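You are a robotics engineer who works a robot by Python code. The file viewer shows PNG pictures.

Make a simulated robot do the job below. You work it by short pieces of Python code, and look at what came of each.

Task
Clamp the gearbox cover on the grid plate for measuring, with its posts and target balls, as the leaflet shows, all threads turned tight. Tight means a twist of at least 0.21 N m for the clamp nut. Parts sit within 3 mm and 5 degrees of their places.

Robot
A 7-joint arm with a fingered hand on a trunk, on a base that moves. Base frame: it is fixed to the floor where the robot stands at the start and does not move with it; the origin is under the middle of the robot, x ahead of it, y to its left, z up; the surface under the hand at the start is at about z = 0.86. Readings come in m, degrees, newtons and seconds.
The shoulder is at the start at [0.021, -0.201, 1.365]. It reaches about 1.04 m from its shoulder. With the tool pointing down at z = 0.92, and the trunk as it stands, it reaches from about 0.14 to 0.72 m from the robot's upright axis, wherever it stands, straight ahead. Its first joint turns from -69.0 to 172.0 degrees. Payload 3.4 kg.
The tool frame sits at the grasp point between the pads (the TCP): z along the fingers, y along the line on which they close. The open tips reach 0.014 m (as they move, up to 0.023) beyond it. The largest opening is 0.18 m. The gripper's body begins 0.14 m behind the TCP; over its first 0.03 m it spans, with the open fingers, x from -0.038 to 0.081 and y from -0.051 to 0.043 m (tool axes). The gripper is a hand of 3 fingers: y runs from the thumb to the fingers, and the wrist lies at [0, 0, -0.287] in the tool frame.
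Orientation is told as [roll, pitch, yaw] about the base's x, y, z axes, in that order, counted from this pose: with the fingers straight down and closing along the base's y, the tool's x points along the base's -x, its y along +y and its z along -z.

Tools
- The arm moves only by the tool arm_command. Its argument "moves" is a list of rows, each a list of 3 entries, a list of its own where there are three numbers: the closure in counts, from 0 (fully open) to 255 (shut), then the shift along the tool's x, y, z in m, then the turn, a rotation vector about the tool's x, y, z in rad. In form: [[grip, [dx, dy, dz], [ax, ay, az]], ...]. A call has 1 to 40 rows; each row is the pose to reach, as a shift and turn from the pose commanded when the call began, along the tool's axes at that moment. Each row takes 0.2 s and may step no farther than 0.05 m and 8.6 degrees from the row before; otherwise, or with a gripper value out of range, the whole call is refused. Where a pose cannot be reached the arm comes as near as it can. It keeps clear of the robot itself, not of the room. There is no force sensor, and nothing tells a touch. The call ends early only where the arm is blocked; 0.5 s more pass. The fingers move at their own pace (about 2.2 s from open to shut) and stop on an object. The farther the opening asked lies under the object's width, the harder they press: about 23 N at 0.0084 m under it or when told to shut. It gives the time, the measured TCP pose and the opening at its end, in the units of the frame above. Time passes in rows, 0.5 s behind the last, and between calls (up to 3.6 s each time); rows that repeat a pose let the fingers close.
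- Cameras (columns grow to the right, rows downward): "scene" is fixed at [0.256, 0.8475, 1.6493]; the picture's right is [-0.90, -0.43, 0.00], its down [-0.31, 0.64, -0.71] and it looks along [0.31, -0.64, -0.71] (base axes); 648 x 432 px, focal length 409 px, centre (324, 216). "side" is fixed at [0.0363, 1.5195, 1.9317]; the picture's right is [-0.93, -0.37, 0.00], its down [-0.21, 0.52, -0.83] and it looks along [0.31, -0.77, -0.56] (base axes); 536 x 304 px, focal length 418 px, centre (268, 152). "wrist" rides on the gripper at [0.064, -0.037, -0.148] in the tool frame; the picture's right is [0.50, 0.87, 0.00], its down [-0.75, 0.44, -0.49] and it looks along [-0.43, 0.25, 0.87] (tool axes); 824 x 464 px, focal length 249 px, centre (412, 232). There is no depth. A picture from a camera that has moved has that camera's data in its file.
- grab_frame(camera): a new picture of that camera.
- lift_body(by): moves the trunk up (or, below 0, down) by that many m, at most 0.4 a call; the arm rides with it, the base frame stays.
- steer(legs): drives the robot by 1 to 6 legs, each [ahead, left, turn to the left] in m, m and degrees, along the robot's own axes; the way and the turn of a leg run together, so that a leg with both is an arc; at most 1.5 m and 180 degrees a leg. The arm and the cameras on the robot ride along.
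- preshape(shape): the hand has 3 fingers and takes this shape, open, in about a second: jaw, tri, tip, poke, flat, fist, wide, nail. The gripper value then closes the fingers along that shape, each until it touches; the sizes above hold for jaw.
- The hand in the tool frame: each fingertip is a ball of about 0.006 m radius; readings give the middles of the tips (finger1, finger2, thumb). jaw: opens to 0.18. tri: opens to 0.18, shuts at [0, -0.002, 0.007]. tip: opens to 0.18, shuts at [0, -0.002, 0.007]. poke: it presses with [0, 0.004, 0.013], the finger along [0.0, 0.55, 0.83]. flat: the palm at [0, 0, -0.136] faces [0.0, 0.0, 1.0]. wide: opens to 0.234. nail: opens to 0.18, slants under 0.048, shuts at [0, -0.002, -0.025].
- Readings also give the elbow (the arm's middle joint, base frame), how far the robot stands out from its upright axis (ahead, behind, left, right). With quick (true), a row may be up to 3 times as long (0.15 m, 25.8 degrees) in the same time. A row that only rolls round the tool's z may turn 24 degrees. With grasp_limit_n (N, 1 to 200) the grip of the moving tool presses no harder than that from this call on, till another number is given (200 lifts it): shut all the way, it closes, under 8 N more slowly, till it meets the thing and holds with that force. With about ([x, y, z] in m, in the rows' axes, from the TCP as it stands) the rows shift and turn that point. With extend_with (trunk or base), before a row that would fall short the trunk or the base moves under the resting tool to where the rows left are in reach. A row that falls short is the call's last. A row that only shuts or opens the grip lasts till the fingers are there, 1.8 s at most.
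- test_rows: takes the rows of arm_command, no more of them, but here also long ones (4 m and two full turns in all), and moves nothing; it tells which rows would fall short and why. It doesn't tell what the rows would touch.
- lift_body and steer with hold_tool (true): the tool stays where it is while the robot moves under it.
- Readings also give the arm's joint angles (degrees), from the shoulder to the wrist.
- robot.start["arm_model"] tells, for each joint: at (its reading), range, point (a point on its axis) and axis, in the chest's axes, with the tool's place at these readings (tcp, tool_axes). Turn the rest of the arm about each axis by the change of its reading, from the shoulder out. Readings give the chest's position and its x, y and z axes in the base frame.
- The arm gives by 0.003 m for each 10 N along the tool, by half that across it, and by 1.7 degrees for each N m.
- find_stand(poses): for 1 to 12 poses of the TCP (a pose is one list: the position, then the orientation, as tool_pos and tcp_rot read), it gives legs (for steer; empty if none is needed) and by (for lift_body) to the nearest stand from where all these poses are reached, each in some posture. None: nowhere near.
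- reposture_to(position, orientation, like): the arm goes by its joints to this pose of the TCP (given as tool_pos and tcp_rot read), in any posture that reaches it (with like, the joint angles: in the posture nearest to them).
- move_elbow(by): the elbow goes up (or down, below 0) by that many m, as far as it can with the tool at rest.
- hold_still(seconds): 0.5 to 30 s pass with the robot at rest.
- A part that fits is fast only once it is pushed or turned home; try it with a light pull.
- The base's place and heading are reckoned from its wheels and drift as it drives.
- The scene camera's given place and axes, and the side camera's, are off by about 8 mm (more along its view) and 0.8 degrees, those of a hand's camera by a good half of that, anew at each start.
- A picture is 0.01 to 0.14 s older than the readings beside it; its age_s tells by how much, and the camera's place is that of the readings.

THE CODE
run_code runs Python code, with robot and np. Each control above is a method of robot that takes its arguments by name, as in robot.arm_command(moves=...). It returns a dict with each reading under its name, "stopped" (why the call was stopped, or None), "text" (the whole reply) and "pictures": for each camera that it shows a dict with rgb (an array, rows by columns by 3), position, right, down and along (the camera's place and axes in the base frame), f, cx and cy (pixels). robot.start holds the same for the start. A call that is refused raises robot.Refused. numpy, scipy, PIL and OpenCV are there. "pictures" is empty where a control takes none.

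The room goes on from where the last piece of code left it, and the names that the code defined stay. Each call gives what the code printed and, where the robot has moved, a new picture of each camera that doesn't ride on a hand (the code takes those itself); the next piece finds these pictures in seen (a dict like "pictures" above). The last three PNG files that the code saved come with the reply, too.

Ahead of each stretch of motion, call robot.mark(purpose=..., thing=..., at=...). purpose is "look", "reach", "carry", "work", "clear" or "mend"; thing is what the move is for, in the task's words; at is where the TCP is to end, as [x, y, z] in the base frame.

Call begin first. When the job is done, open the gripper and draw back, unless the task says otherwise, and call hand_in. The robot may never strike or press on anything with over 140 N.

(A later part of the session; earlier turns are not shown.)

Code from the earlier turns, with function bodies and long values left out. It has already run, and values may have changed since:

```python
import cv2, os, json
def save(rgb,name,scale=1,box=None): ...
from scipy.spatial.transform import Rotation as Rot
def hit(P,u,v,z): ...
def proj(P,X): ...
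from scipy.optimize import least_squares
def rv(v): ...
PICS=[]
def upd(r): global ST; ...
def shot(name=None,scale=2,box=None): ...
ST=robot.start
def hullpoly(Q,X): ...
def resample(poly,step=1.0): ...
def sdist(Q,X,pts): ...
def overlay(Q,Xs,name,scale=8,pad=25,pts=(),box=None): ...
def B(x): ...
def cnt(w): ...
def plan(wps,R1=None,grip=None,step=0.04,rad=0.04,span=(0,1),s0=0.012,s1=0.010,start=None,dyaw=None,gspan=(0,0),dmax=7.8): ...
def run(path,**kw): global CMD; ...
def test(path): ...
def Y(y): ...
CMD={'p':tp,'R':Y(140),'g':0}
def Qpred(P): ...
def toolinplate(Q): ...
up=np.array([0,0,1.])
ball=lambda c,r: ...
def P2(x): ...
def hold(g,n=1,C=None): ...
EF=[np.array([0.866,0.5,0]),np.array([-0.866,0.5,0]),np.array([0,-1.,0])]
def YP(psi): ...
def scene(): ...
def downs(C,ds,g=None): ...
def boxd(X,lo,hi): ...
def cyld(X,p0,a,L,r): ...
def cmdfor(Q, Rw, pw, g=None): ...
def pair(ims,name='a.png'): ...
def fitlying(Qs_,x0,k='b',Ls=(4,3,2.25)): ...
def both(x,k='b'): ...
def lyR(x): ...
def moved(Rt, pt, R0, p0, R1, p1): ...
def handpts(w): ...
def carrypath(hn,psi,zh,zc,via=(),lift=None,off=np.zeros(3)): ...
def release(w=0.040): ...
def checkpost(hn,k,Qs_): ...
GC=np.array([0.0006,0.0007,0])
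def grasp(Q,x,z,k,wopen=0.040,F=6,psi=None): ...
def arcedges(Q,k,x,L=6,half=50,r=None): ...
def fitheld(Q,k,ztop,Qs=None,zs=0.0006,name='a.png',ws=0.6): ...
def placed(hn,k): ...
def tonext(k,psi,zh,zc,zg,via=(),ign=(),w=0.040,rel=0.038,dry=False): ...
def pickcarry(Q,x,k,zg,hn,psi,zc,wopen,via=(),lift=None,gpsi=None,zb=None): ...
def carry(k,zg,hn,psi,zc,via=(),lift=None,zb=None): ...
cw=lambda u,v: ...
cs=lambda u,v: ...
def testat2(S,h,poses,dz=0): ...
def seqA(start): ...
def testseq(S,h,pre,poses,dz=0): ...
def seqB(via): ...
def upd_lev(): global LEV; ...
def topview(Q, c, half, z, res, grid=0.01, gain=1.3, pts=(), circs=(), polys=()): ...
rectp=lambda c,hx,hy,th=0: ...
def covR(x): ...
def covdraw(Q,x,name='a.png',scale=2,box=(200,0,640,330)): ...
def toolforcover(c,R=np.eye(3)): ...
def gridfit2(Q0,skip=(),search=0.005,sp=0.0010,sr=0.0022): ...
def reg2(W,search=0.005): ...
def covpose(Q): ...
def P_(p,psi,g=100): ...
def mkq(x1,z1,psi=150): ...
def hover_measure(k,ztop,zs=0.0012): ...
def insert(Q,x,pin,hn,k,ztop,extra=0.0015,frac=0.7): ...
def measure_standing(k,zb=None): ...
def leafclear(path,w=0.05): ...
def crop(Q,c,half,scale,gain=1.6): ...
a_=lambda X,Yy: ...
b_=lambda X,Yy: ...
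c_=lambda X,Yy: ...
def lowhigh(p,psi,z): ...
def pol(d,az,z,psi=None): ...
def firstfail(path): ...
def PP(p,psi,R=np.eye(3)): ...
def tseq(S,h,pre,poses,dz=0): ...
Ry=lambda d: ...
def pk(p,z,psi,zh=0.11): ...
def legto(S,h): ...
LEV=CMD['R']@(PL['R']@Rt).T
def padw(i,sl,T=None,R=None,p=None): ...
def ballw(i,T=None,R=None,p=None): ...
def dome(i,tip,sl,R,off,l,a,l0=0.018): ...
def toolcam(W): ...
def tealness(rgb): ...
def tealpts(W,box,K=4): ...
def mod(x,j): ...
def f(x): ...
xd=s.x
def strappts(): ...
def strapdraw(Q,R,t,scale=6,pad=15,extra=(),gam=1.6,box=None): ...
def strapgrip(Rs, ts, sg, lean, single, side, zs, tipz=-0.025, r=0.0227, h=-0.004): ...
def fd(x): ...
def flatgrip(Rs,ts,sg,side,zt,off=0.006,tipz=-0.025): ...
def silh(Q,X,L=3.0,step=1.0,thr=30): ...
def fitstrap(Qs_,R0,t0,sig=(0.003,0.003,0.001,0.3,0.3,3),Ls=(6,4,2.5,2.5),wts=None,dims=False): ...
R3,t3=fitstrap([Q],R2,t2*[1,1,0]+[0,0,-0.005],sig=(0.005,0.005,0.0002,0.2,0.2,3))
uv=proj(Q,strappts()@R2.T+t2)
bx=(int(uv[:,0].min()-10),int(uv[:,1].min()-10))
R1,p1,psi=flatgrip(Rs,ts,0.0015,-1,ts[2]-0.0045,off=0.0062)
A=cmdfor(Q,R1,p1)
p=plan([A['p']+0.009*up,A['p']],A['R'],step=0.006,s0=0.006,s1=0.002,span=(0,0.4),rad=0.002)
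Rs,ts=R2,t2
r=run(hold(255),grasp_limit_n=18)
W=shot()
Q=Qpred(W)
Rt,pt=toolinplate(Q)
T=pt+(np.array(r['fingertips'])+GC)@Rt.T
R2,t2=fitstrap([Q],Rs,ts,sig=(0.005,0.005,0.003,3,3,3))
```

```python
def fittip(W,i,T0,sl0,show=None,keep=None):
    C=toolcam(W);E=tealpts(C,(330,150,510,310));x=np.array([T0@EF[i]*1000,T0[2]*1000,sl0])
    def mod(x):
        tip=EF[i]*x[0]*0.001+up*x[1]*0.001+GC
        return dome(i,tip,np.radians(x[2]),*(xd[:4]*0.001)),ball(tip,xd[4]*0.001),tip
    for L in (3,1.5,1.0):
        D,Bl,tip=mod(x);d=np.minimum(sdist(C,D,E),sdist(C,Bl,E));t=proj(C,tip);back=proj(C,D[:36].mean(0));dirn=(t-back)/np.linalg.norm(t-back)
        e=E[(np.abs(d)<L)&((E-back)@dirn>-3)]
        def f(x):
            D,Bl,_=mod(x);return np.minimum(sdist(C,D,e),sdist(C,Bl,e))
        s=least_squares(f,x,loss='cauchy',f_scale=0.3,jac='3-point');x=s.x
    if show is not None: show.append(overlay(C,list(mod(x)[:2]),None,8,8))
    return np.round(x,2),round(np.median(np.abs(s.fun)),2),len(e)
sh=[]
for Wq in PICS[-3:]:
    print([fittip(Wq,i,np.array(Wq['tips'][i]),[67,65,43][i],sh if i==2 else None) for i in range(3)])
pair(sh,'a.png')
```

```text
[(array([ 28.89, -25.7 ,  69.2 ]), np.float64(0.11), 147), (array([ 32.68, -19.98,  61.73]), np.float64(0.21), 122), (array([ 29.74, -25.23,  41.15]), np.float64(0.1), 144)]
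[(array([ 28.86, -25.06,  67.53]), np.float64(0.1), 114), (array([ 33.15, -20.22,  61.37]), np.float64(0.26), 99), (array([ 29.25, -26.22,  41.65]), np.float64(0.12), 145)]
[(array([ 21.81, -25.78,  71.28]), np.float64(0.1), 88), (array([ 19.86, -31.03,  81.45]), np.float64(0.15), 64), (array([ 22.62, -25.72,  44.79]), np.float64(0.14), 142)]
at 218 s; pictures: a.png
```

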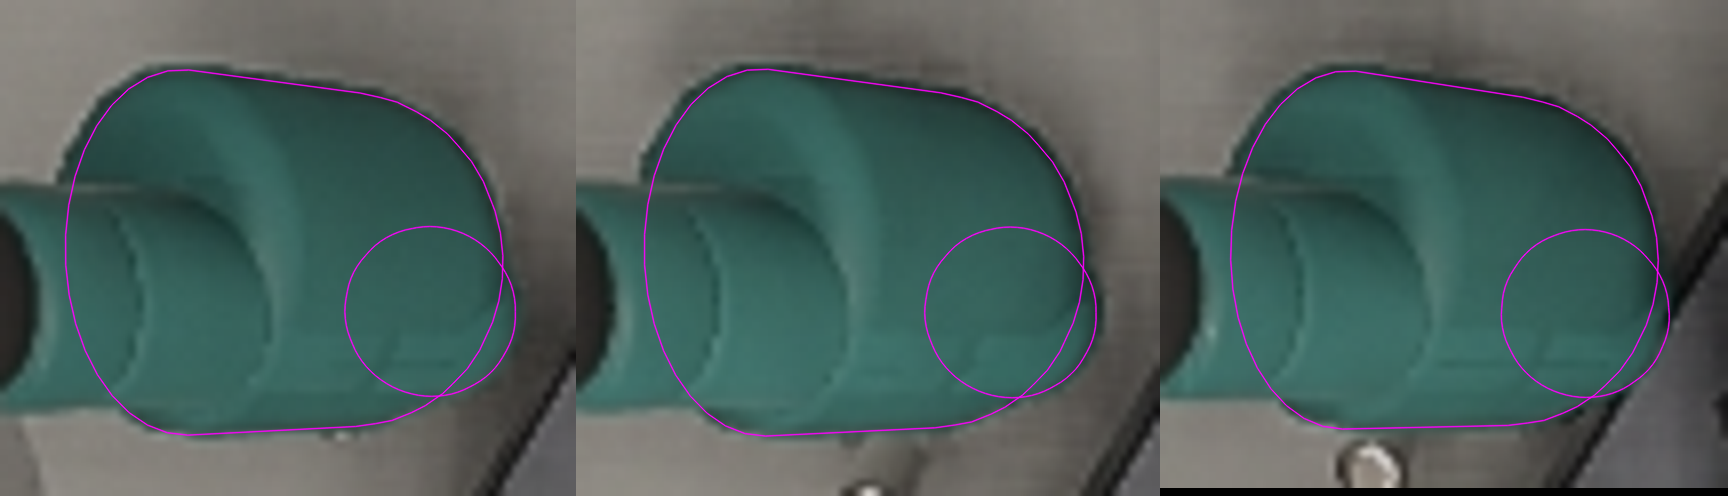

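```python
robot.mark(purpose='carry',thing='clamp strap',at=[float(a) for a in B([0,-0.098,0.025])])
Rs,ts=R2,t2;Rh_,th_=Rt.T@Rs,Rt.T@(ts-pt)
p=downs(CMD,[-0.004,-0.010,-0.018]);print(test(p).split('\n')[0])
r=run(p);print(r['fingertips'])
W=shot();Q=Qpred(W);Rt,pt=toolinplate(Q);T=pt+(np.array(r['fingertips'])+GC)@Rt.T
R2,t2=fitstrap([Q],Rt@Rh_,pt+Rt@th_,sig=(0.005,0.005,0.003,3,3,3))
print(np.round((T-t2)@R2*1000,1),th_*1000,Rt.T@(t2-pt)*1000)
pair([strapdraw(Q,R2,t2,5,20),strapdraw(scene(),R2,t2,14,15,gam=1.3)],'b.png')
```

```text
every row is in reach
t 218.9 pos [0.4477, -0.2482, 0.8662] rot [0.2, 0.0, -127.0] w 0.0243 q [-2.1, 117.8, -92.3, 120.8, -50.3, -5.6, -126.9] stopped None
  rows 3 read-cmd mm [-2.7 -1.4 -0.5] deg [-0.07  0.46 -0.32]
[[0.0073, 0.0095, -0.0258], [-0.0077, 0.0089, -0.0281], [0.0001, -0.0224, -0.0262]]
strap [ -79.33 -301.82   10.54] [   1.74   -6.28 -131.98] res 0.16 [331]
[[ -9.9  17.    0. ]
 [  5.3  17.8   0.7]
 [  0.3 -14.1   0.2]] [  2.1915  -5.4075 -27.5794] [ -0.3472  -7.6591 -26.3818]
at 219 s; pictures: scene, side, b.png
```

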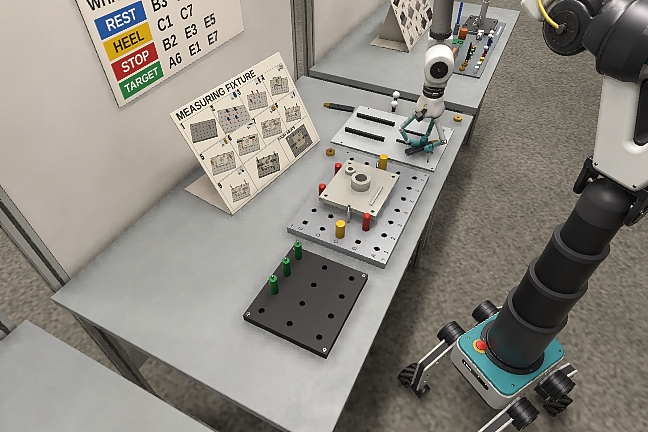

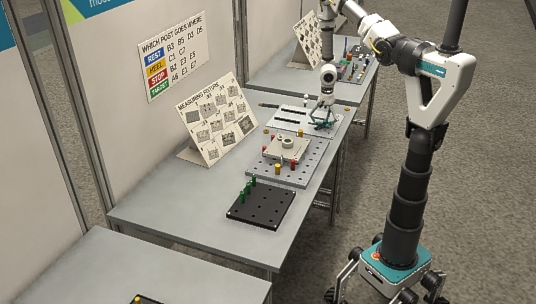

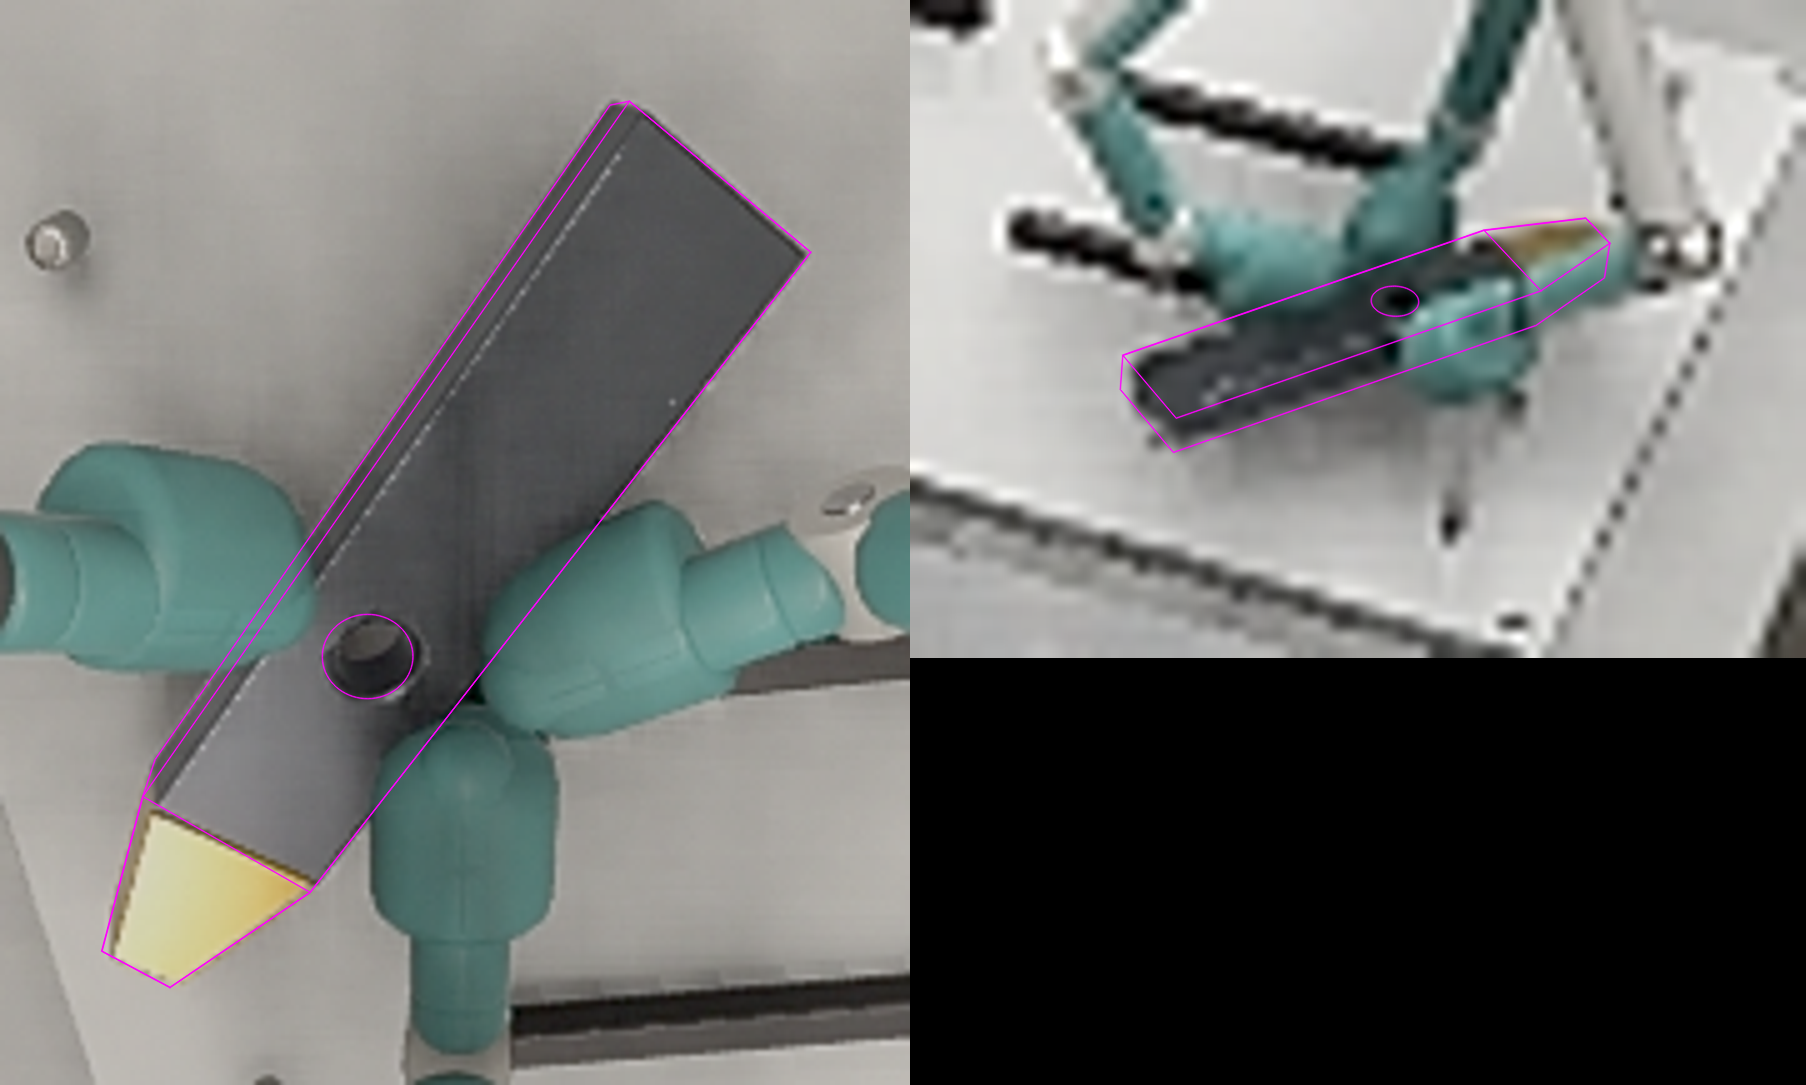

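```python
W0=W
W=shot();Q=Qpred(W);Rt,pt=toolinplate(Q)
print(np.abs(W['rgb'].astype(int)-W0['rgb'].astype(int))[150:300,330:500].mean())
R3,t3=fitstrap([Q,scene()],R2@rv([0.15,0,0]),t2,sig=(0.005,0.005,0.005,20,10,5))
T=pt+(np.array(ST['fingertips'])+GC)@Rt.T;print(np.round((T-t3)@R3*1000,1))
pair([strapdraw(Q,R3,t3,5,20),strapdraw(scene(),R3,t3,14,15,gam=1.3)],'b.png')
im,b=crop(Q,t3,(50,45),14,1.7);save(im,'a.png')
print(robot.grab_frame(camera='scene')['text'])
```

```text
3.8670065359477124
strap [ -79.3  -301.84   10.49] [   1.56   -6.38 -132.  ] res 0.15 [332, 39]
[[ -9.9  17.    0.2]
 [  5.3  17.8   0.8]
 [  0.3 -14.1   0.2]]
taken
at 219 s; pictures: b.png, a.png
```

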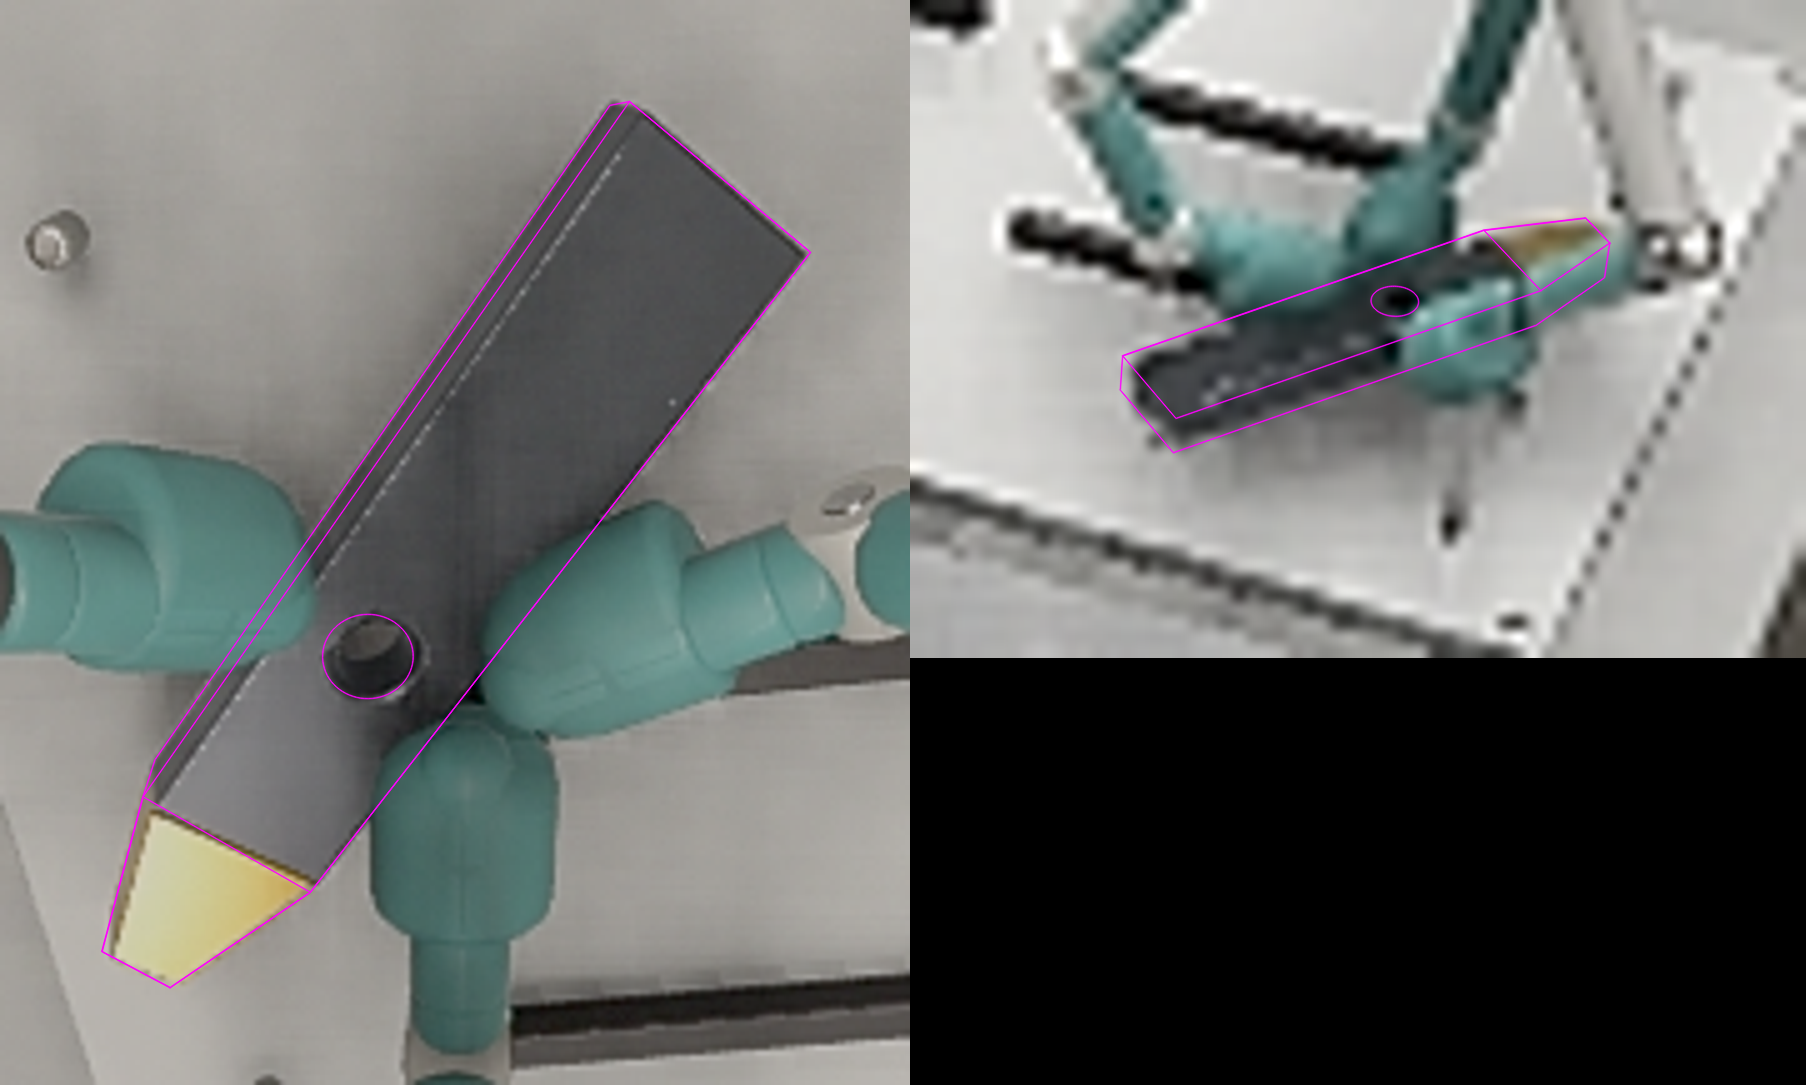

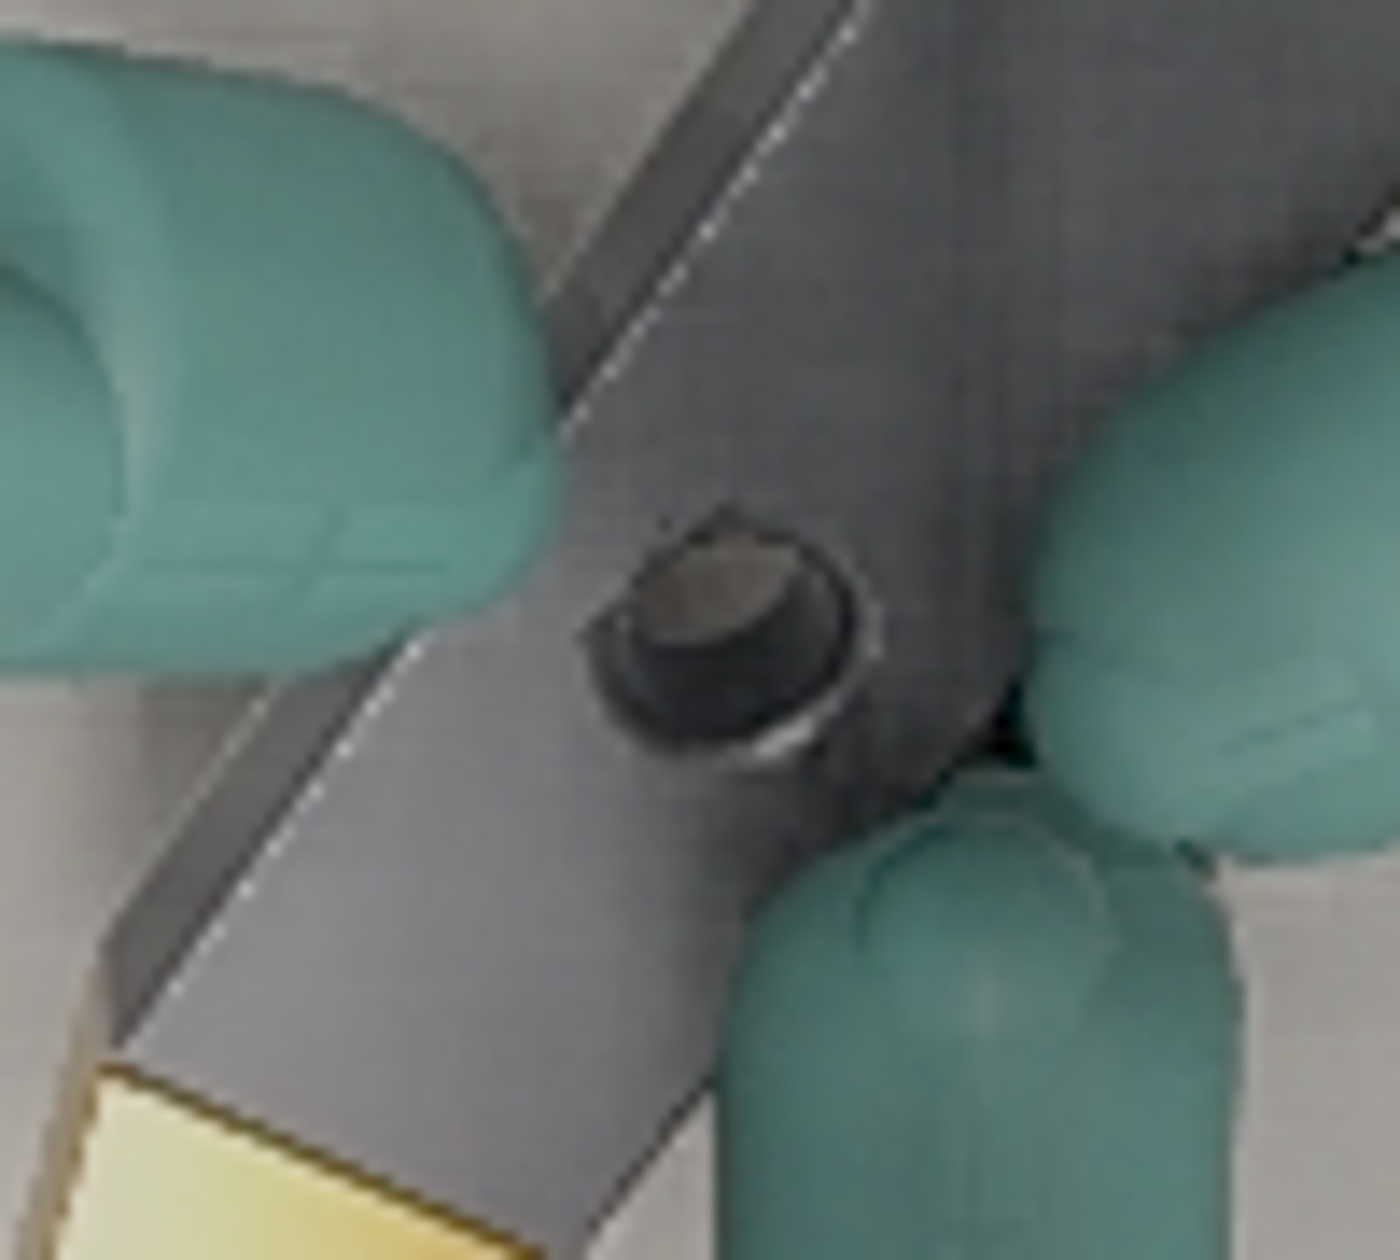

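```python
print(b)
def fitstrap2(Qs_,R0,t0,pts,sig=(0.005,0.005,0.005,30,15,10),Ls=(5,3,2.5,2.5)):
    x=np.zeros(6);sig=np.array(sig,float);sc=np.array([.001]*3+[1]*3)
    pose=lambda x:(R0@rv(np.radians(x[3:])),t0+x[:3]*0.001)
    for L in Ls:
        R,t=pose(x);E=[silh(Q,strappts()@R.T+t,L if Q['f']<300 else 2.25) for Q in Qs_]
        def f(x):
            R,t=pose(x);X=strappts()@R.T+t
            return np.concatenate([sdist(Q,X,e)*(1 if Q['f']<300 else 0.6) for Q,e in zip(Qs_,E) if len(e)]+[np.repeat(x*sc/sig,16)*0.25]+[np.repeat(proj(Qs_[0],R@np.array(m)+t)-uv,20) for m,uv in pts])
        s=least_squares(f,x,loss='soft_l1',f_scale=0.5,jac='3-point');x=s.x
    R,t=pose(x);print('strap',np.round(t*1000,2),np.round(Rot.from_matrix(R).as_euler('xyz',degrees=True),2),'res',np.round(np.median(np.abs(s.fun[:len(E[0])])),2),[len(e) for e in E],[np.round(proj(Qs_[0],R@np.array(m)+t)-uv,1) for m,uv in pts])
    return R,t
px=lambda X,Yy:np.array([b[0]+X/14,b[1]+Yy/14])
R3,t3=fitstrap2([Q,scene()],R2@rv([-0.22,0,0]),t2,[([0,0,0],px(733,640)),([0.03,-0.0118,0],px(103,1066))])
print(np.round((T-t3)@R3*1000,1))
pair([strapdraw(Q,R3,t3,5,20),strapdraw(scene(),R3,t3,14,15,gam=1.3)],'b.png')
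```

```text
(355, 178, 455, 268)
strap [ -78.28 -302.61    9.83] [  -8.54   -7.09 -132.15] res 0.17 [328, 35] [array([0.2, 0.2]), array([ 0.3, -0.4])]
[[ -9.7  15.3   3.7]
 [  5.4  16.1   4.3]
 [  0.5 -15.3  -1.9]]
at 219 s; pictures: b.png
```

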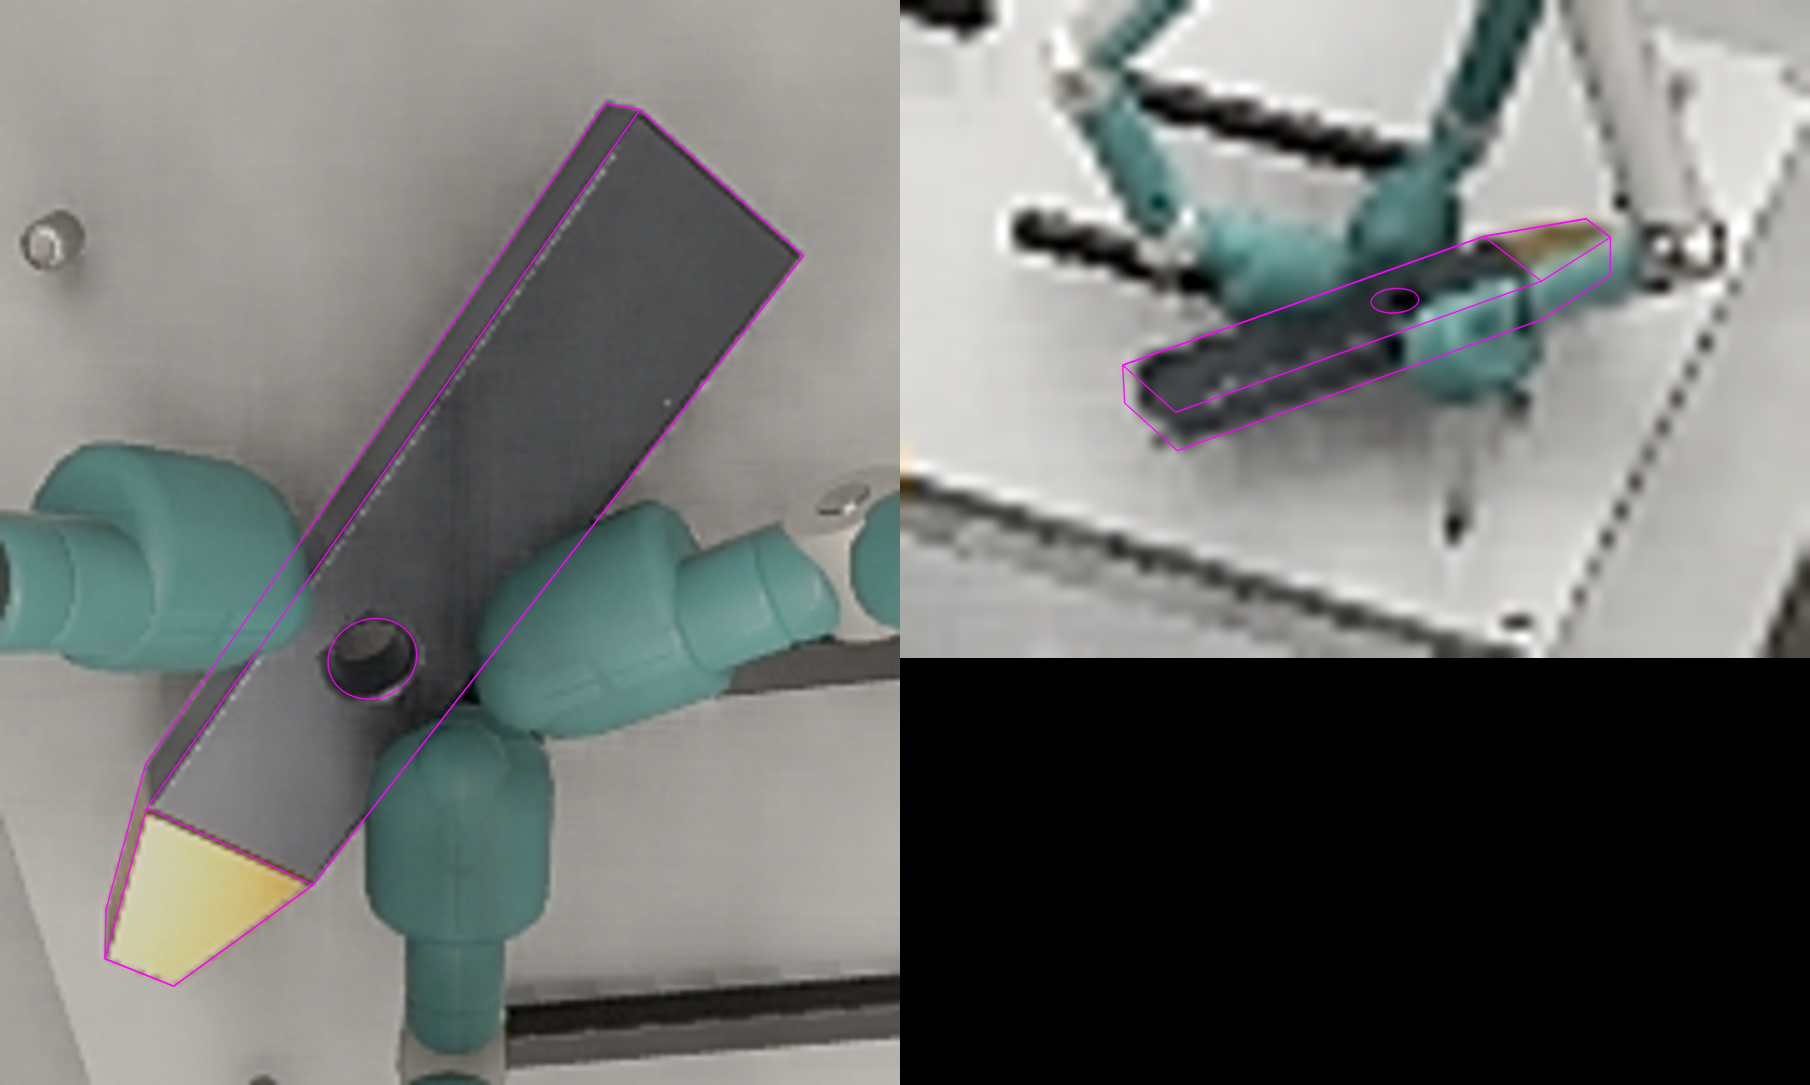

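```python
yaw=Rot.from_matrix(R3).as_euler('xyz',degrees=True)[2];Rf=rv([0,0,np.radians(yaw)])
tf=t3+Rf@[-0.022,-0.003,0];tf[2]=-0.0042
def bring(Q,R,t,Rf,tf,frac=1.0,g=None):
    Rt,pt=toolinplate(Q);D=Rf@R.T
    w=Rot.from_matrix(D).as_rotvec();D=rv(w*[frac,frac,1])
    return cmdfor(Q,D@Rt,tf+D@(pt-t),g)
A=bring(Q,R3,t3,Rf,tf,0.8)
p=plan([A['p']+0.011*up,A['p']],A['R'],step=0.008,s0=0.005,s1=0.003,span=(0,0.7),rad=0.008,dmax=3)
rel=downs(p[-1],[-0.002],cnt(0.044))+downs(p[-1],[-0.006],cnt(0.044))
c=P2(A['p'])
q=plan([B([c[0],c[1],c[2]+0.03]),B([c[0]+0.01,c[1]+0.012,0.066])],LEV@YP(195),start=rel[-1],step=0.025,s0=0.012,s1=0.015,span=(0.2,1))
print(len(p),len(q),test(p+rel+q).split('\n')[0],c,tf)
robot.mark(purpose='mend',thing='clamp strap',at=[float(a) for a in A['p']])
r=run(p+rel+q);print(r['fingertips'])
W=shot('a.png',2)
```

```text
6 7 every row is in reach [-0.0535 -0.2864 -0.0285] [-0.0657 -0.2843 -0.0042]
t 223.1 pos [0.4748, -0.2175, 0.9482] rot [-0.1, 0.1, -165.3] w 0.0434 q [2.0, 131.4, -90.4, 128.7, -29.1, 2.8, -108.9] stopped None
  rows 15 read-cmd mm [-2.3 -0.7 -0.2] deg [-0.12  0.54 -0.09]
[[0.0236, 0.0141, -0.0246], [-0.0242, 0.0136, -0.0252], [0.0003, -0.028, -0.0252]]
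at 223 s; pictures: scene, side, a.png
```

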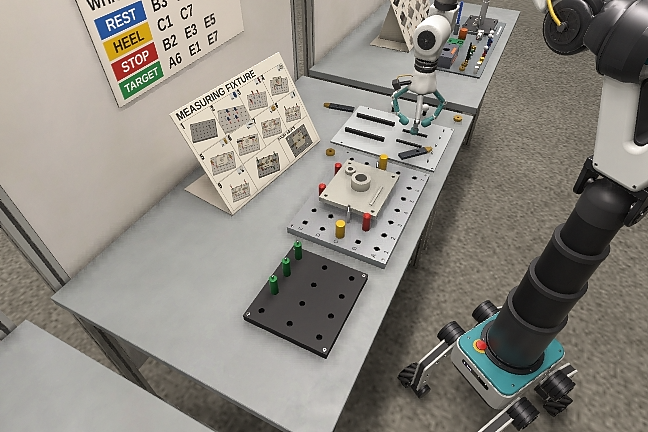

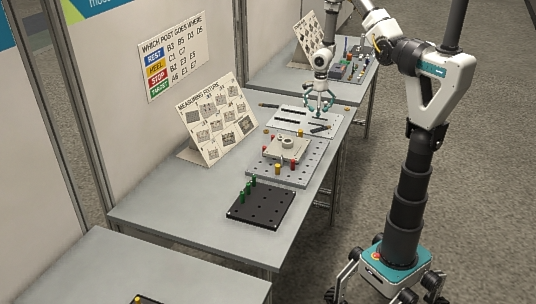

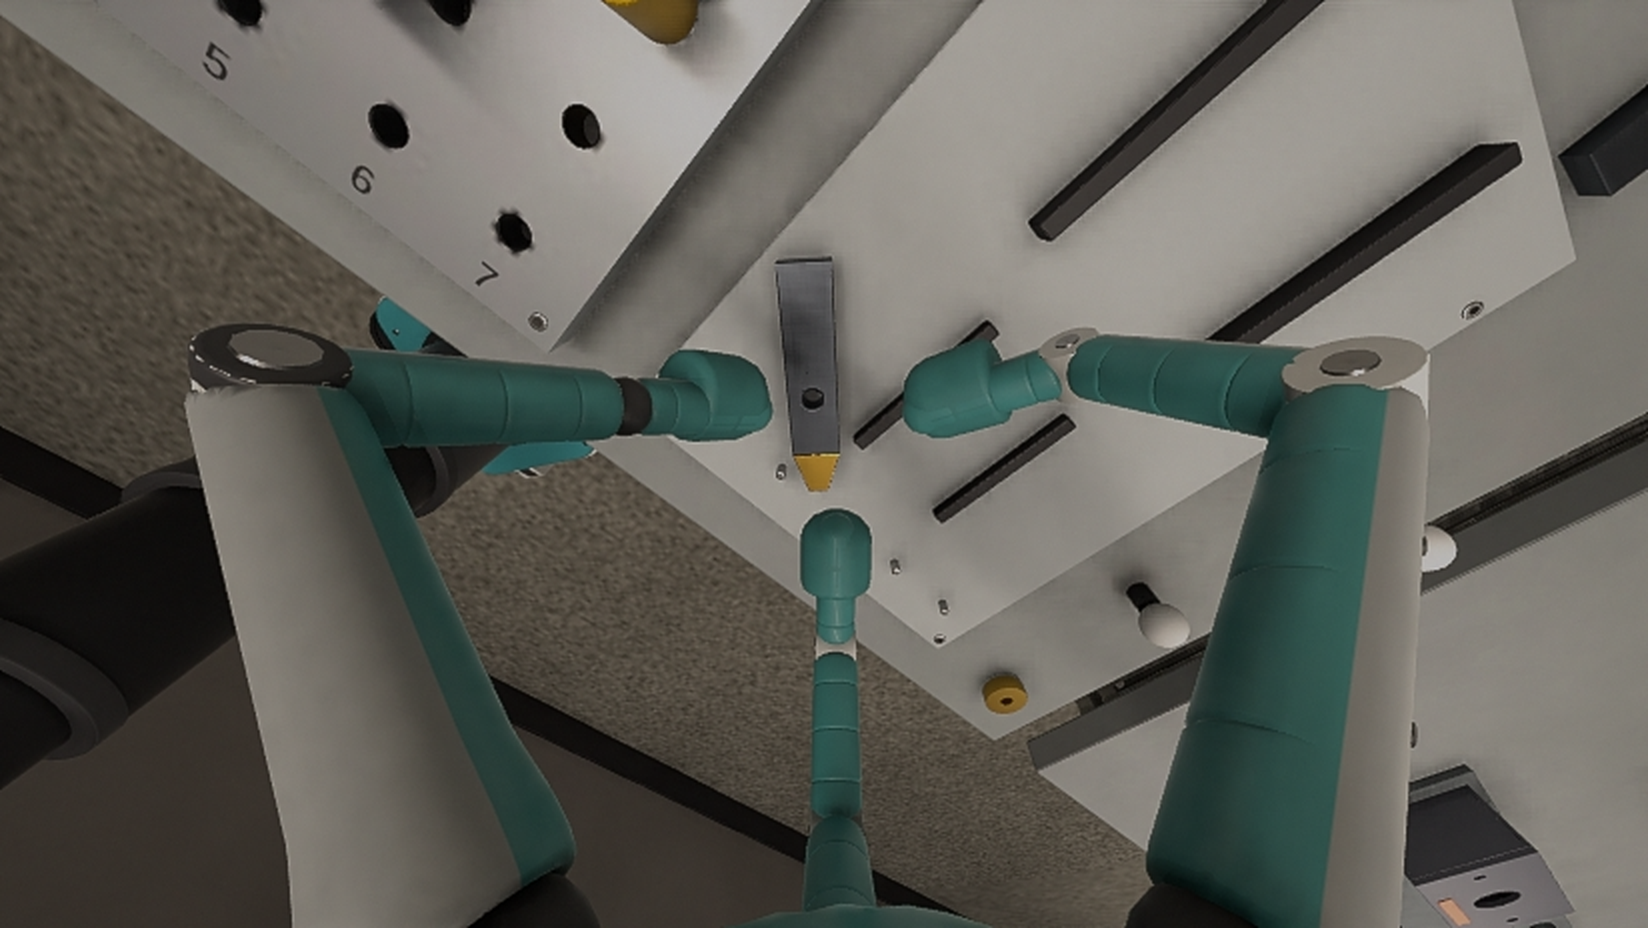

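```python
Q=reg2(W);QE=Q
Rs,ts=fitstrap([Q],Rf,tf*[1,1,0]+[0,-0.002,-0.005],sig=(0.005,0.005,0.0005,0.2,0.2,5))
save(strapdraw(Q,Rs,ts,7,25),'a.png')
def endgrip(Rs,ts,sp,zt):
    ax=Rs[:,0]*[1,1,0];ax/=np.linalg.norm(ax)
    psi=np.degrees(np.arctan2(-ax[1],-ax[0]))+90;R=Y(psi)
    c=ts+ax*(sp-0.0175/np.sqrt(3));c[2]=zt
    return R,c-R@(GC+up*0.007),psi
RAIL=np.array([[x_,y_,-0.006] for x_ in np.linspace(-0.069,0.014,84) for y_ in (-0.3155,-0.3225)])
PINS=np.array([[-0.1094,y_,-0.0055] for y_ in (-0.2582,-0.3034,-0.3507)])
for sp in (-0.010,-0.015,-0.020):
    R1,p1,psi=endgrip(Rs,ts,sp,-0.009);rt=0.062+0.006+sp-0.0101+0.004
    T=p1+(np.array(EF)*rt+up*0.007+GC)@R1.T
    print(sp,round(psi,1),'r',rt,np.round(T*1000,1).tolist(),'rail',min(np.linalg.norm((RAIL-t)[:,:2],axis=1).min() for t in T)-0.006,'pins',min(np.linalg.norm((PINS-t)[:,:2],axis=1).min() for t in T)-0.0085)
```

```text
holes ['A6', 'A7', 'B7'] rms 0.1 shift mm [-0.5 -1.5 -1.2]
tool in plate mm [ -45.62 -277.28   65.17] cmd [ -43.53 -274.41   66.  ] rpy [  -0.1     0.09 -164.78]
strap [ -67.08 -285.67   -4.35] [   0.08    0.   -131.92] res 0.19 [265]
-0.01 138.1 r 0.0519 [[-37.5, -320.1, -9.0], [-104.4, -260.0, -9.0], [-19.0, -232.1, -9.0]] rail -0.0035098697201437915 pins -0.003214383738638014
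-0.015 138.1 r 0.04690000000000001 [[-35.8, -311.6, -9.0], [-96.2, -257.3, -9.0], [-19.0, -232.1, -9.0]] rail -0.002071014182653868 pins 0.004733233053681984
-0.02 138.1 r 0.04190000000000001 [[-34.0, -303.1, -9.0], [-88.0, -254.6, -9.0], [-19.0, -232.1, -9.0]] rail 0.006394785595898513 pins 0.013232394595252255
at 223 s; pictures: a.png
```

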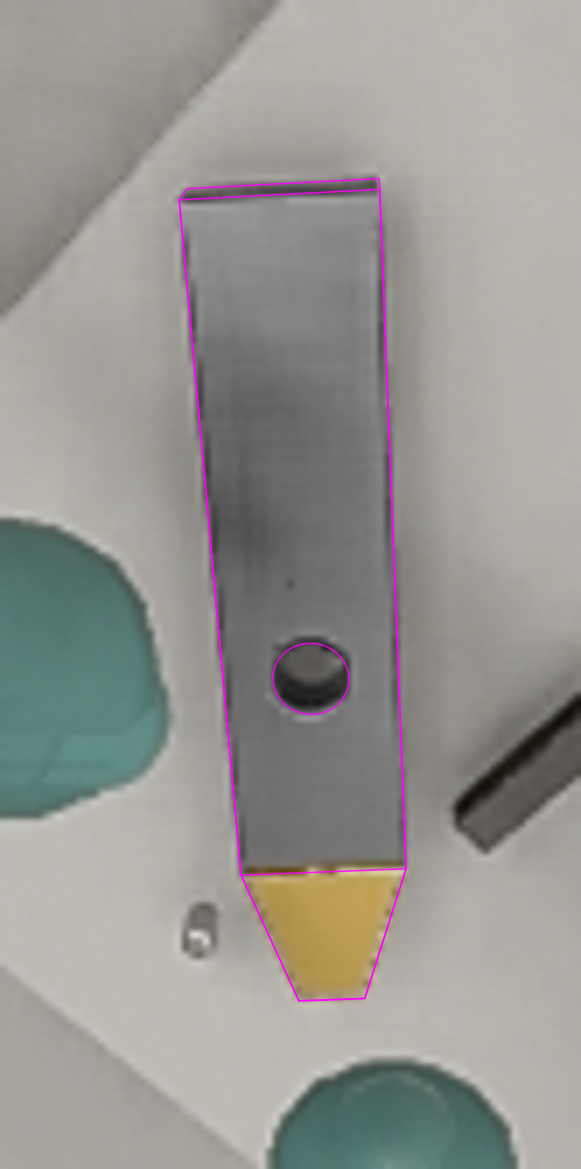

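```python
R1,p1,psi=endgrip(Rs,ts,-0.0195,ts[2]-0.004)
robot.mark(purpose='reach',thing='clamp strap',at=[float(a) for a in B(p1)])
r=upd(robot.preshape(shape='tri'));CMD['g']=0;print(r['fingertips'])
A=cmdfor(QE,R1,p1+0.016*up)
p=plan([A['p']+0.045*up,A['p']],A['R'],cnt(0.073),step=0.02,s0=0.004,s1=0.006,span=(0,0.3),gspan=(0,0.01),rad=0.015)
print(len(p),test(p+downs(p[-1],[0.016])).split('\n')[0],[round(P2(a['p'])[2]*1000) for a in p])
r=run(p,grasp_limit_n=200);print(r['fingertips'])
W=shot('a.png',2);Q=reg2(W);Rt,pt=toolinplate(Q);T=pt+(np.array(r['fingertips'])+GC)@Rt.T
R2,t2=fitstrap([Q],Rs,ts,sig=(0.005,0.005,0.001,0.3,0.3,3));print(np.round((T-t2)@R2*1000,1))
```

```text
t 224.0 pos [0.4746, -0.2175, 0.9481] rot [-0.1, 0.1, -165.3] w 0.1786 q [2.0, 131.4, -90.4, 128.7, -29.1, 2.8, -108.9] stopped None
[[0.0829, 0.0483, 0.0074], [-0.0824, 0.048, 0.0081], [-0.0006, -0.0949, 0.0077]]
11 every row is in reach [65, 64, 63, 63, 62, 60, 58, 54, 36, 23, 15]
t 226.8 pos [0.4727, -0.2039, 0.8967] rot [0.7, 0.0, 137.3] w 0.0725 q [-2.3, 122.7, -87.0, 132.1, 3.7, -9.6, -82.6] stopped None
  rows 11 read-cmd mm [-2.9 -1.7 -1.2] deg [-0.13  0.85 -0.35]
[[0.0369, 0.0208, 0.0073], [-0.037, 0.0222, 0.0072], [0.0008, -0.0429, 0.0079]]
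holes ['A7', 'D7'] rms 0.04 shift mm [-0.2 -1.6 -0.6]
tool in plate mm [ -47.87 -262.66   14.04] cmd [ -45.19 -259.86   15.48] rpy [  0.69   0.06 137.94]
strap [ -67.43 -285.43   -4.82] [   0.08    0.02 -131.93] res 0.1 [335]
[[ -8.3  36.8  11.8]
 [ -7.1 -37.1  12. ]
 [-72.1   0.8  10.4]]
at 227 s; pictures: scene, side, a.png
```

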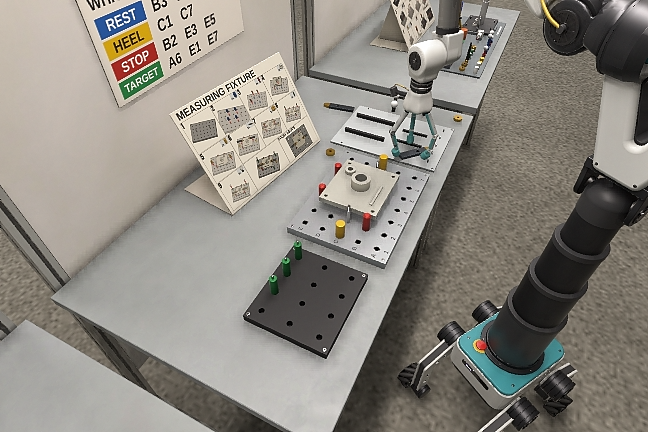

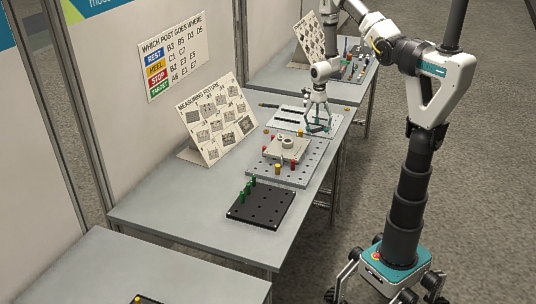

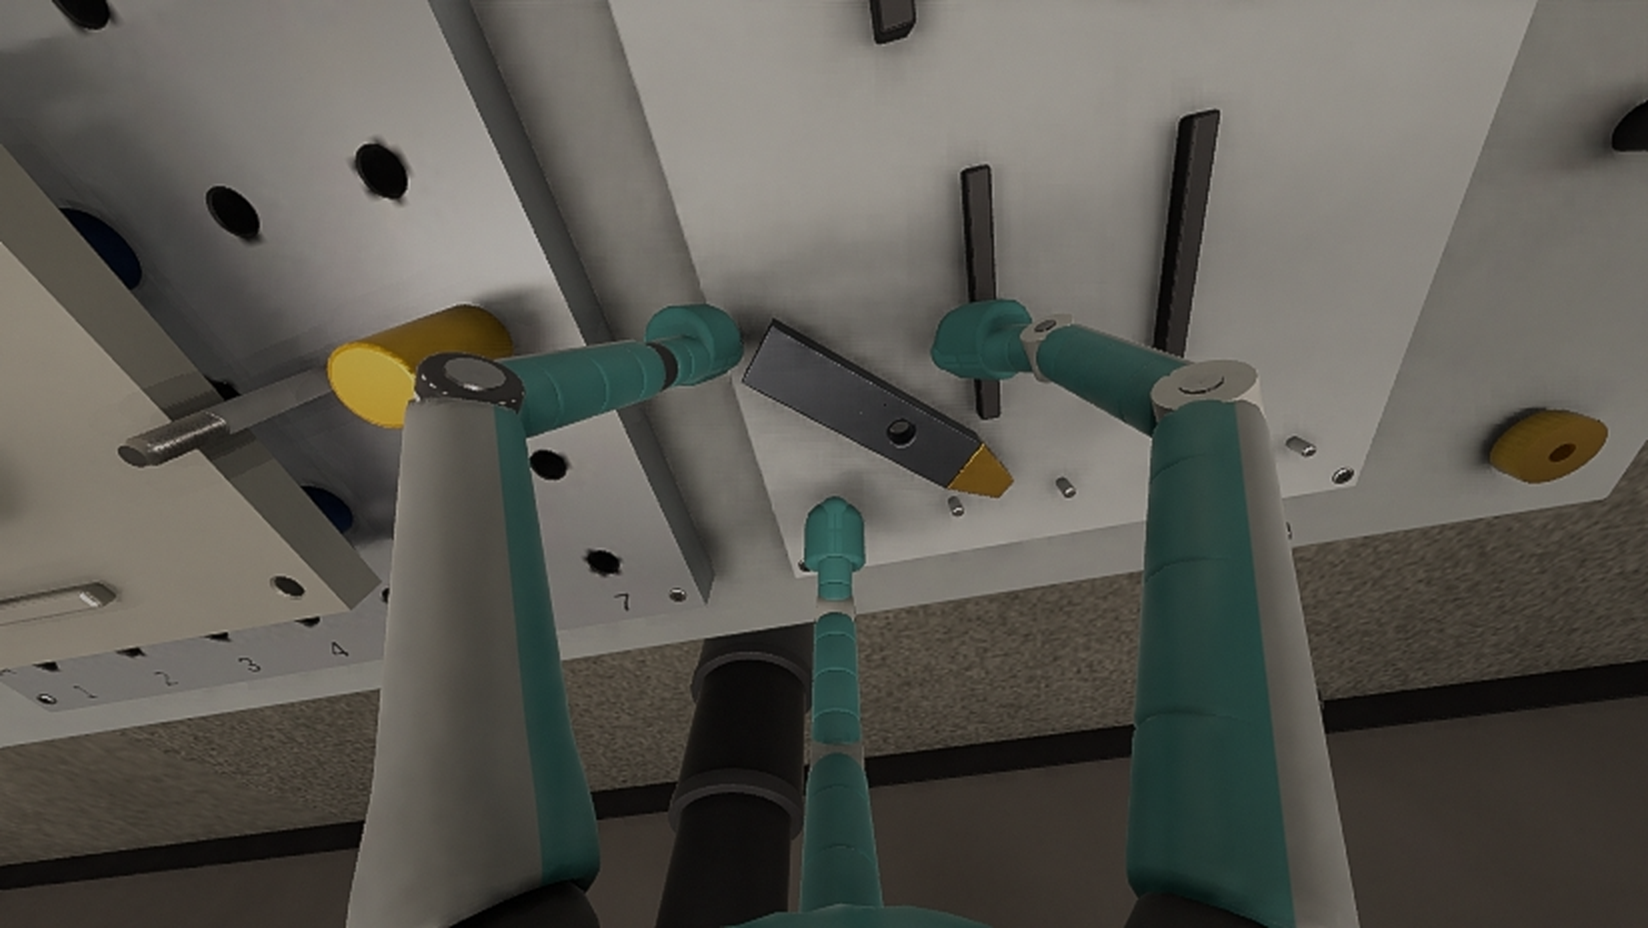

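```python
Rs,ts=R2,t2
R1,p1,psi=endgrip(Rs,ts,-0.0192,ts[2]-0.0036)
A=cmdfor(Q,R1,p1);print((p1-pt)*1000)
p=plan([A['p']],A['R'],step=0.007,s0=0.007,s1=0.002,span=(0,0.5));print(len(p),test(p).split('\n')[0])
r=run(p+hold(CMD['g'],1,p[-1])+hold(255,1,p[-1]),grasp_limit_n=7);print(r['fingertips'])
W=shot();Q=reg2(W);Rt,pt=toolinplate(Q);T=pt+(np.array(r['fingertips'])+GC)@Rt.T
R2,t2=fitstrap([Q],Rs,ts,sig=(0.02,0.02,0.001,0.3,0.3,5));print(np.round((T-t2)@R2*1000,1))
save(strapdraw(Q,R2,t2,6,35),'a.png')
```

```text
[  0.0501  -0.0492 -15.4665]
4 every row is in reach
t 228.8 pos [0.473, -0.2029, 0.8822] rot [-0.1, 0.2, 137.4] w 0.0599 q [-0.4, 120.0, -88.7, 130.8, 2.5, -11.3, -82.3] stopped None
  rows 6 read-cmd mm [-2.6 -0.6 -0.2] deg [-0.22  0.59 -0.38]
[[0.0301, 0.0175, 0.0075], [-0.0319, 0.0182, 0.0075], [0.0003, -0.0351, 0.0069]]
holes ['A5', 'A7', 'D7'] rms 0.14 shift mm [-0.4 -1.3 -1.1]
tool in plate mm [ -48.01 -262.36   -0.53] cmd [ -45.14 -259.91    0.02] rpy [ -0.19   0.16 137.81]
strap [ -70.13 -287.89   -5.41] [   0.07    0.06 -132.02] res 0.09 [341]
[[-15.5  30.   -2.7]
 [-15.  -32.   -2.8]
 [-68.2   0.4  -2. ]]
at 229 s; pictures: scene, side, a.png
```

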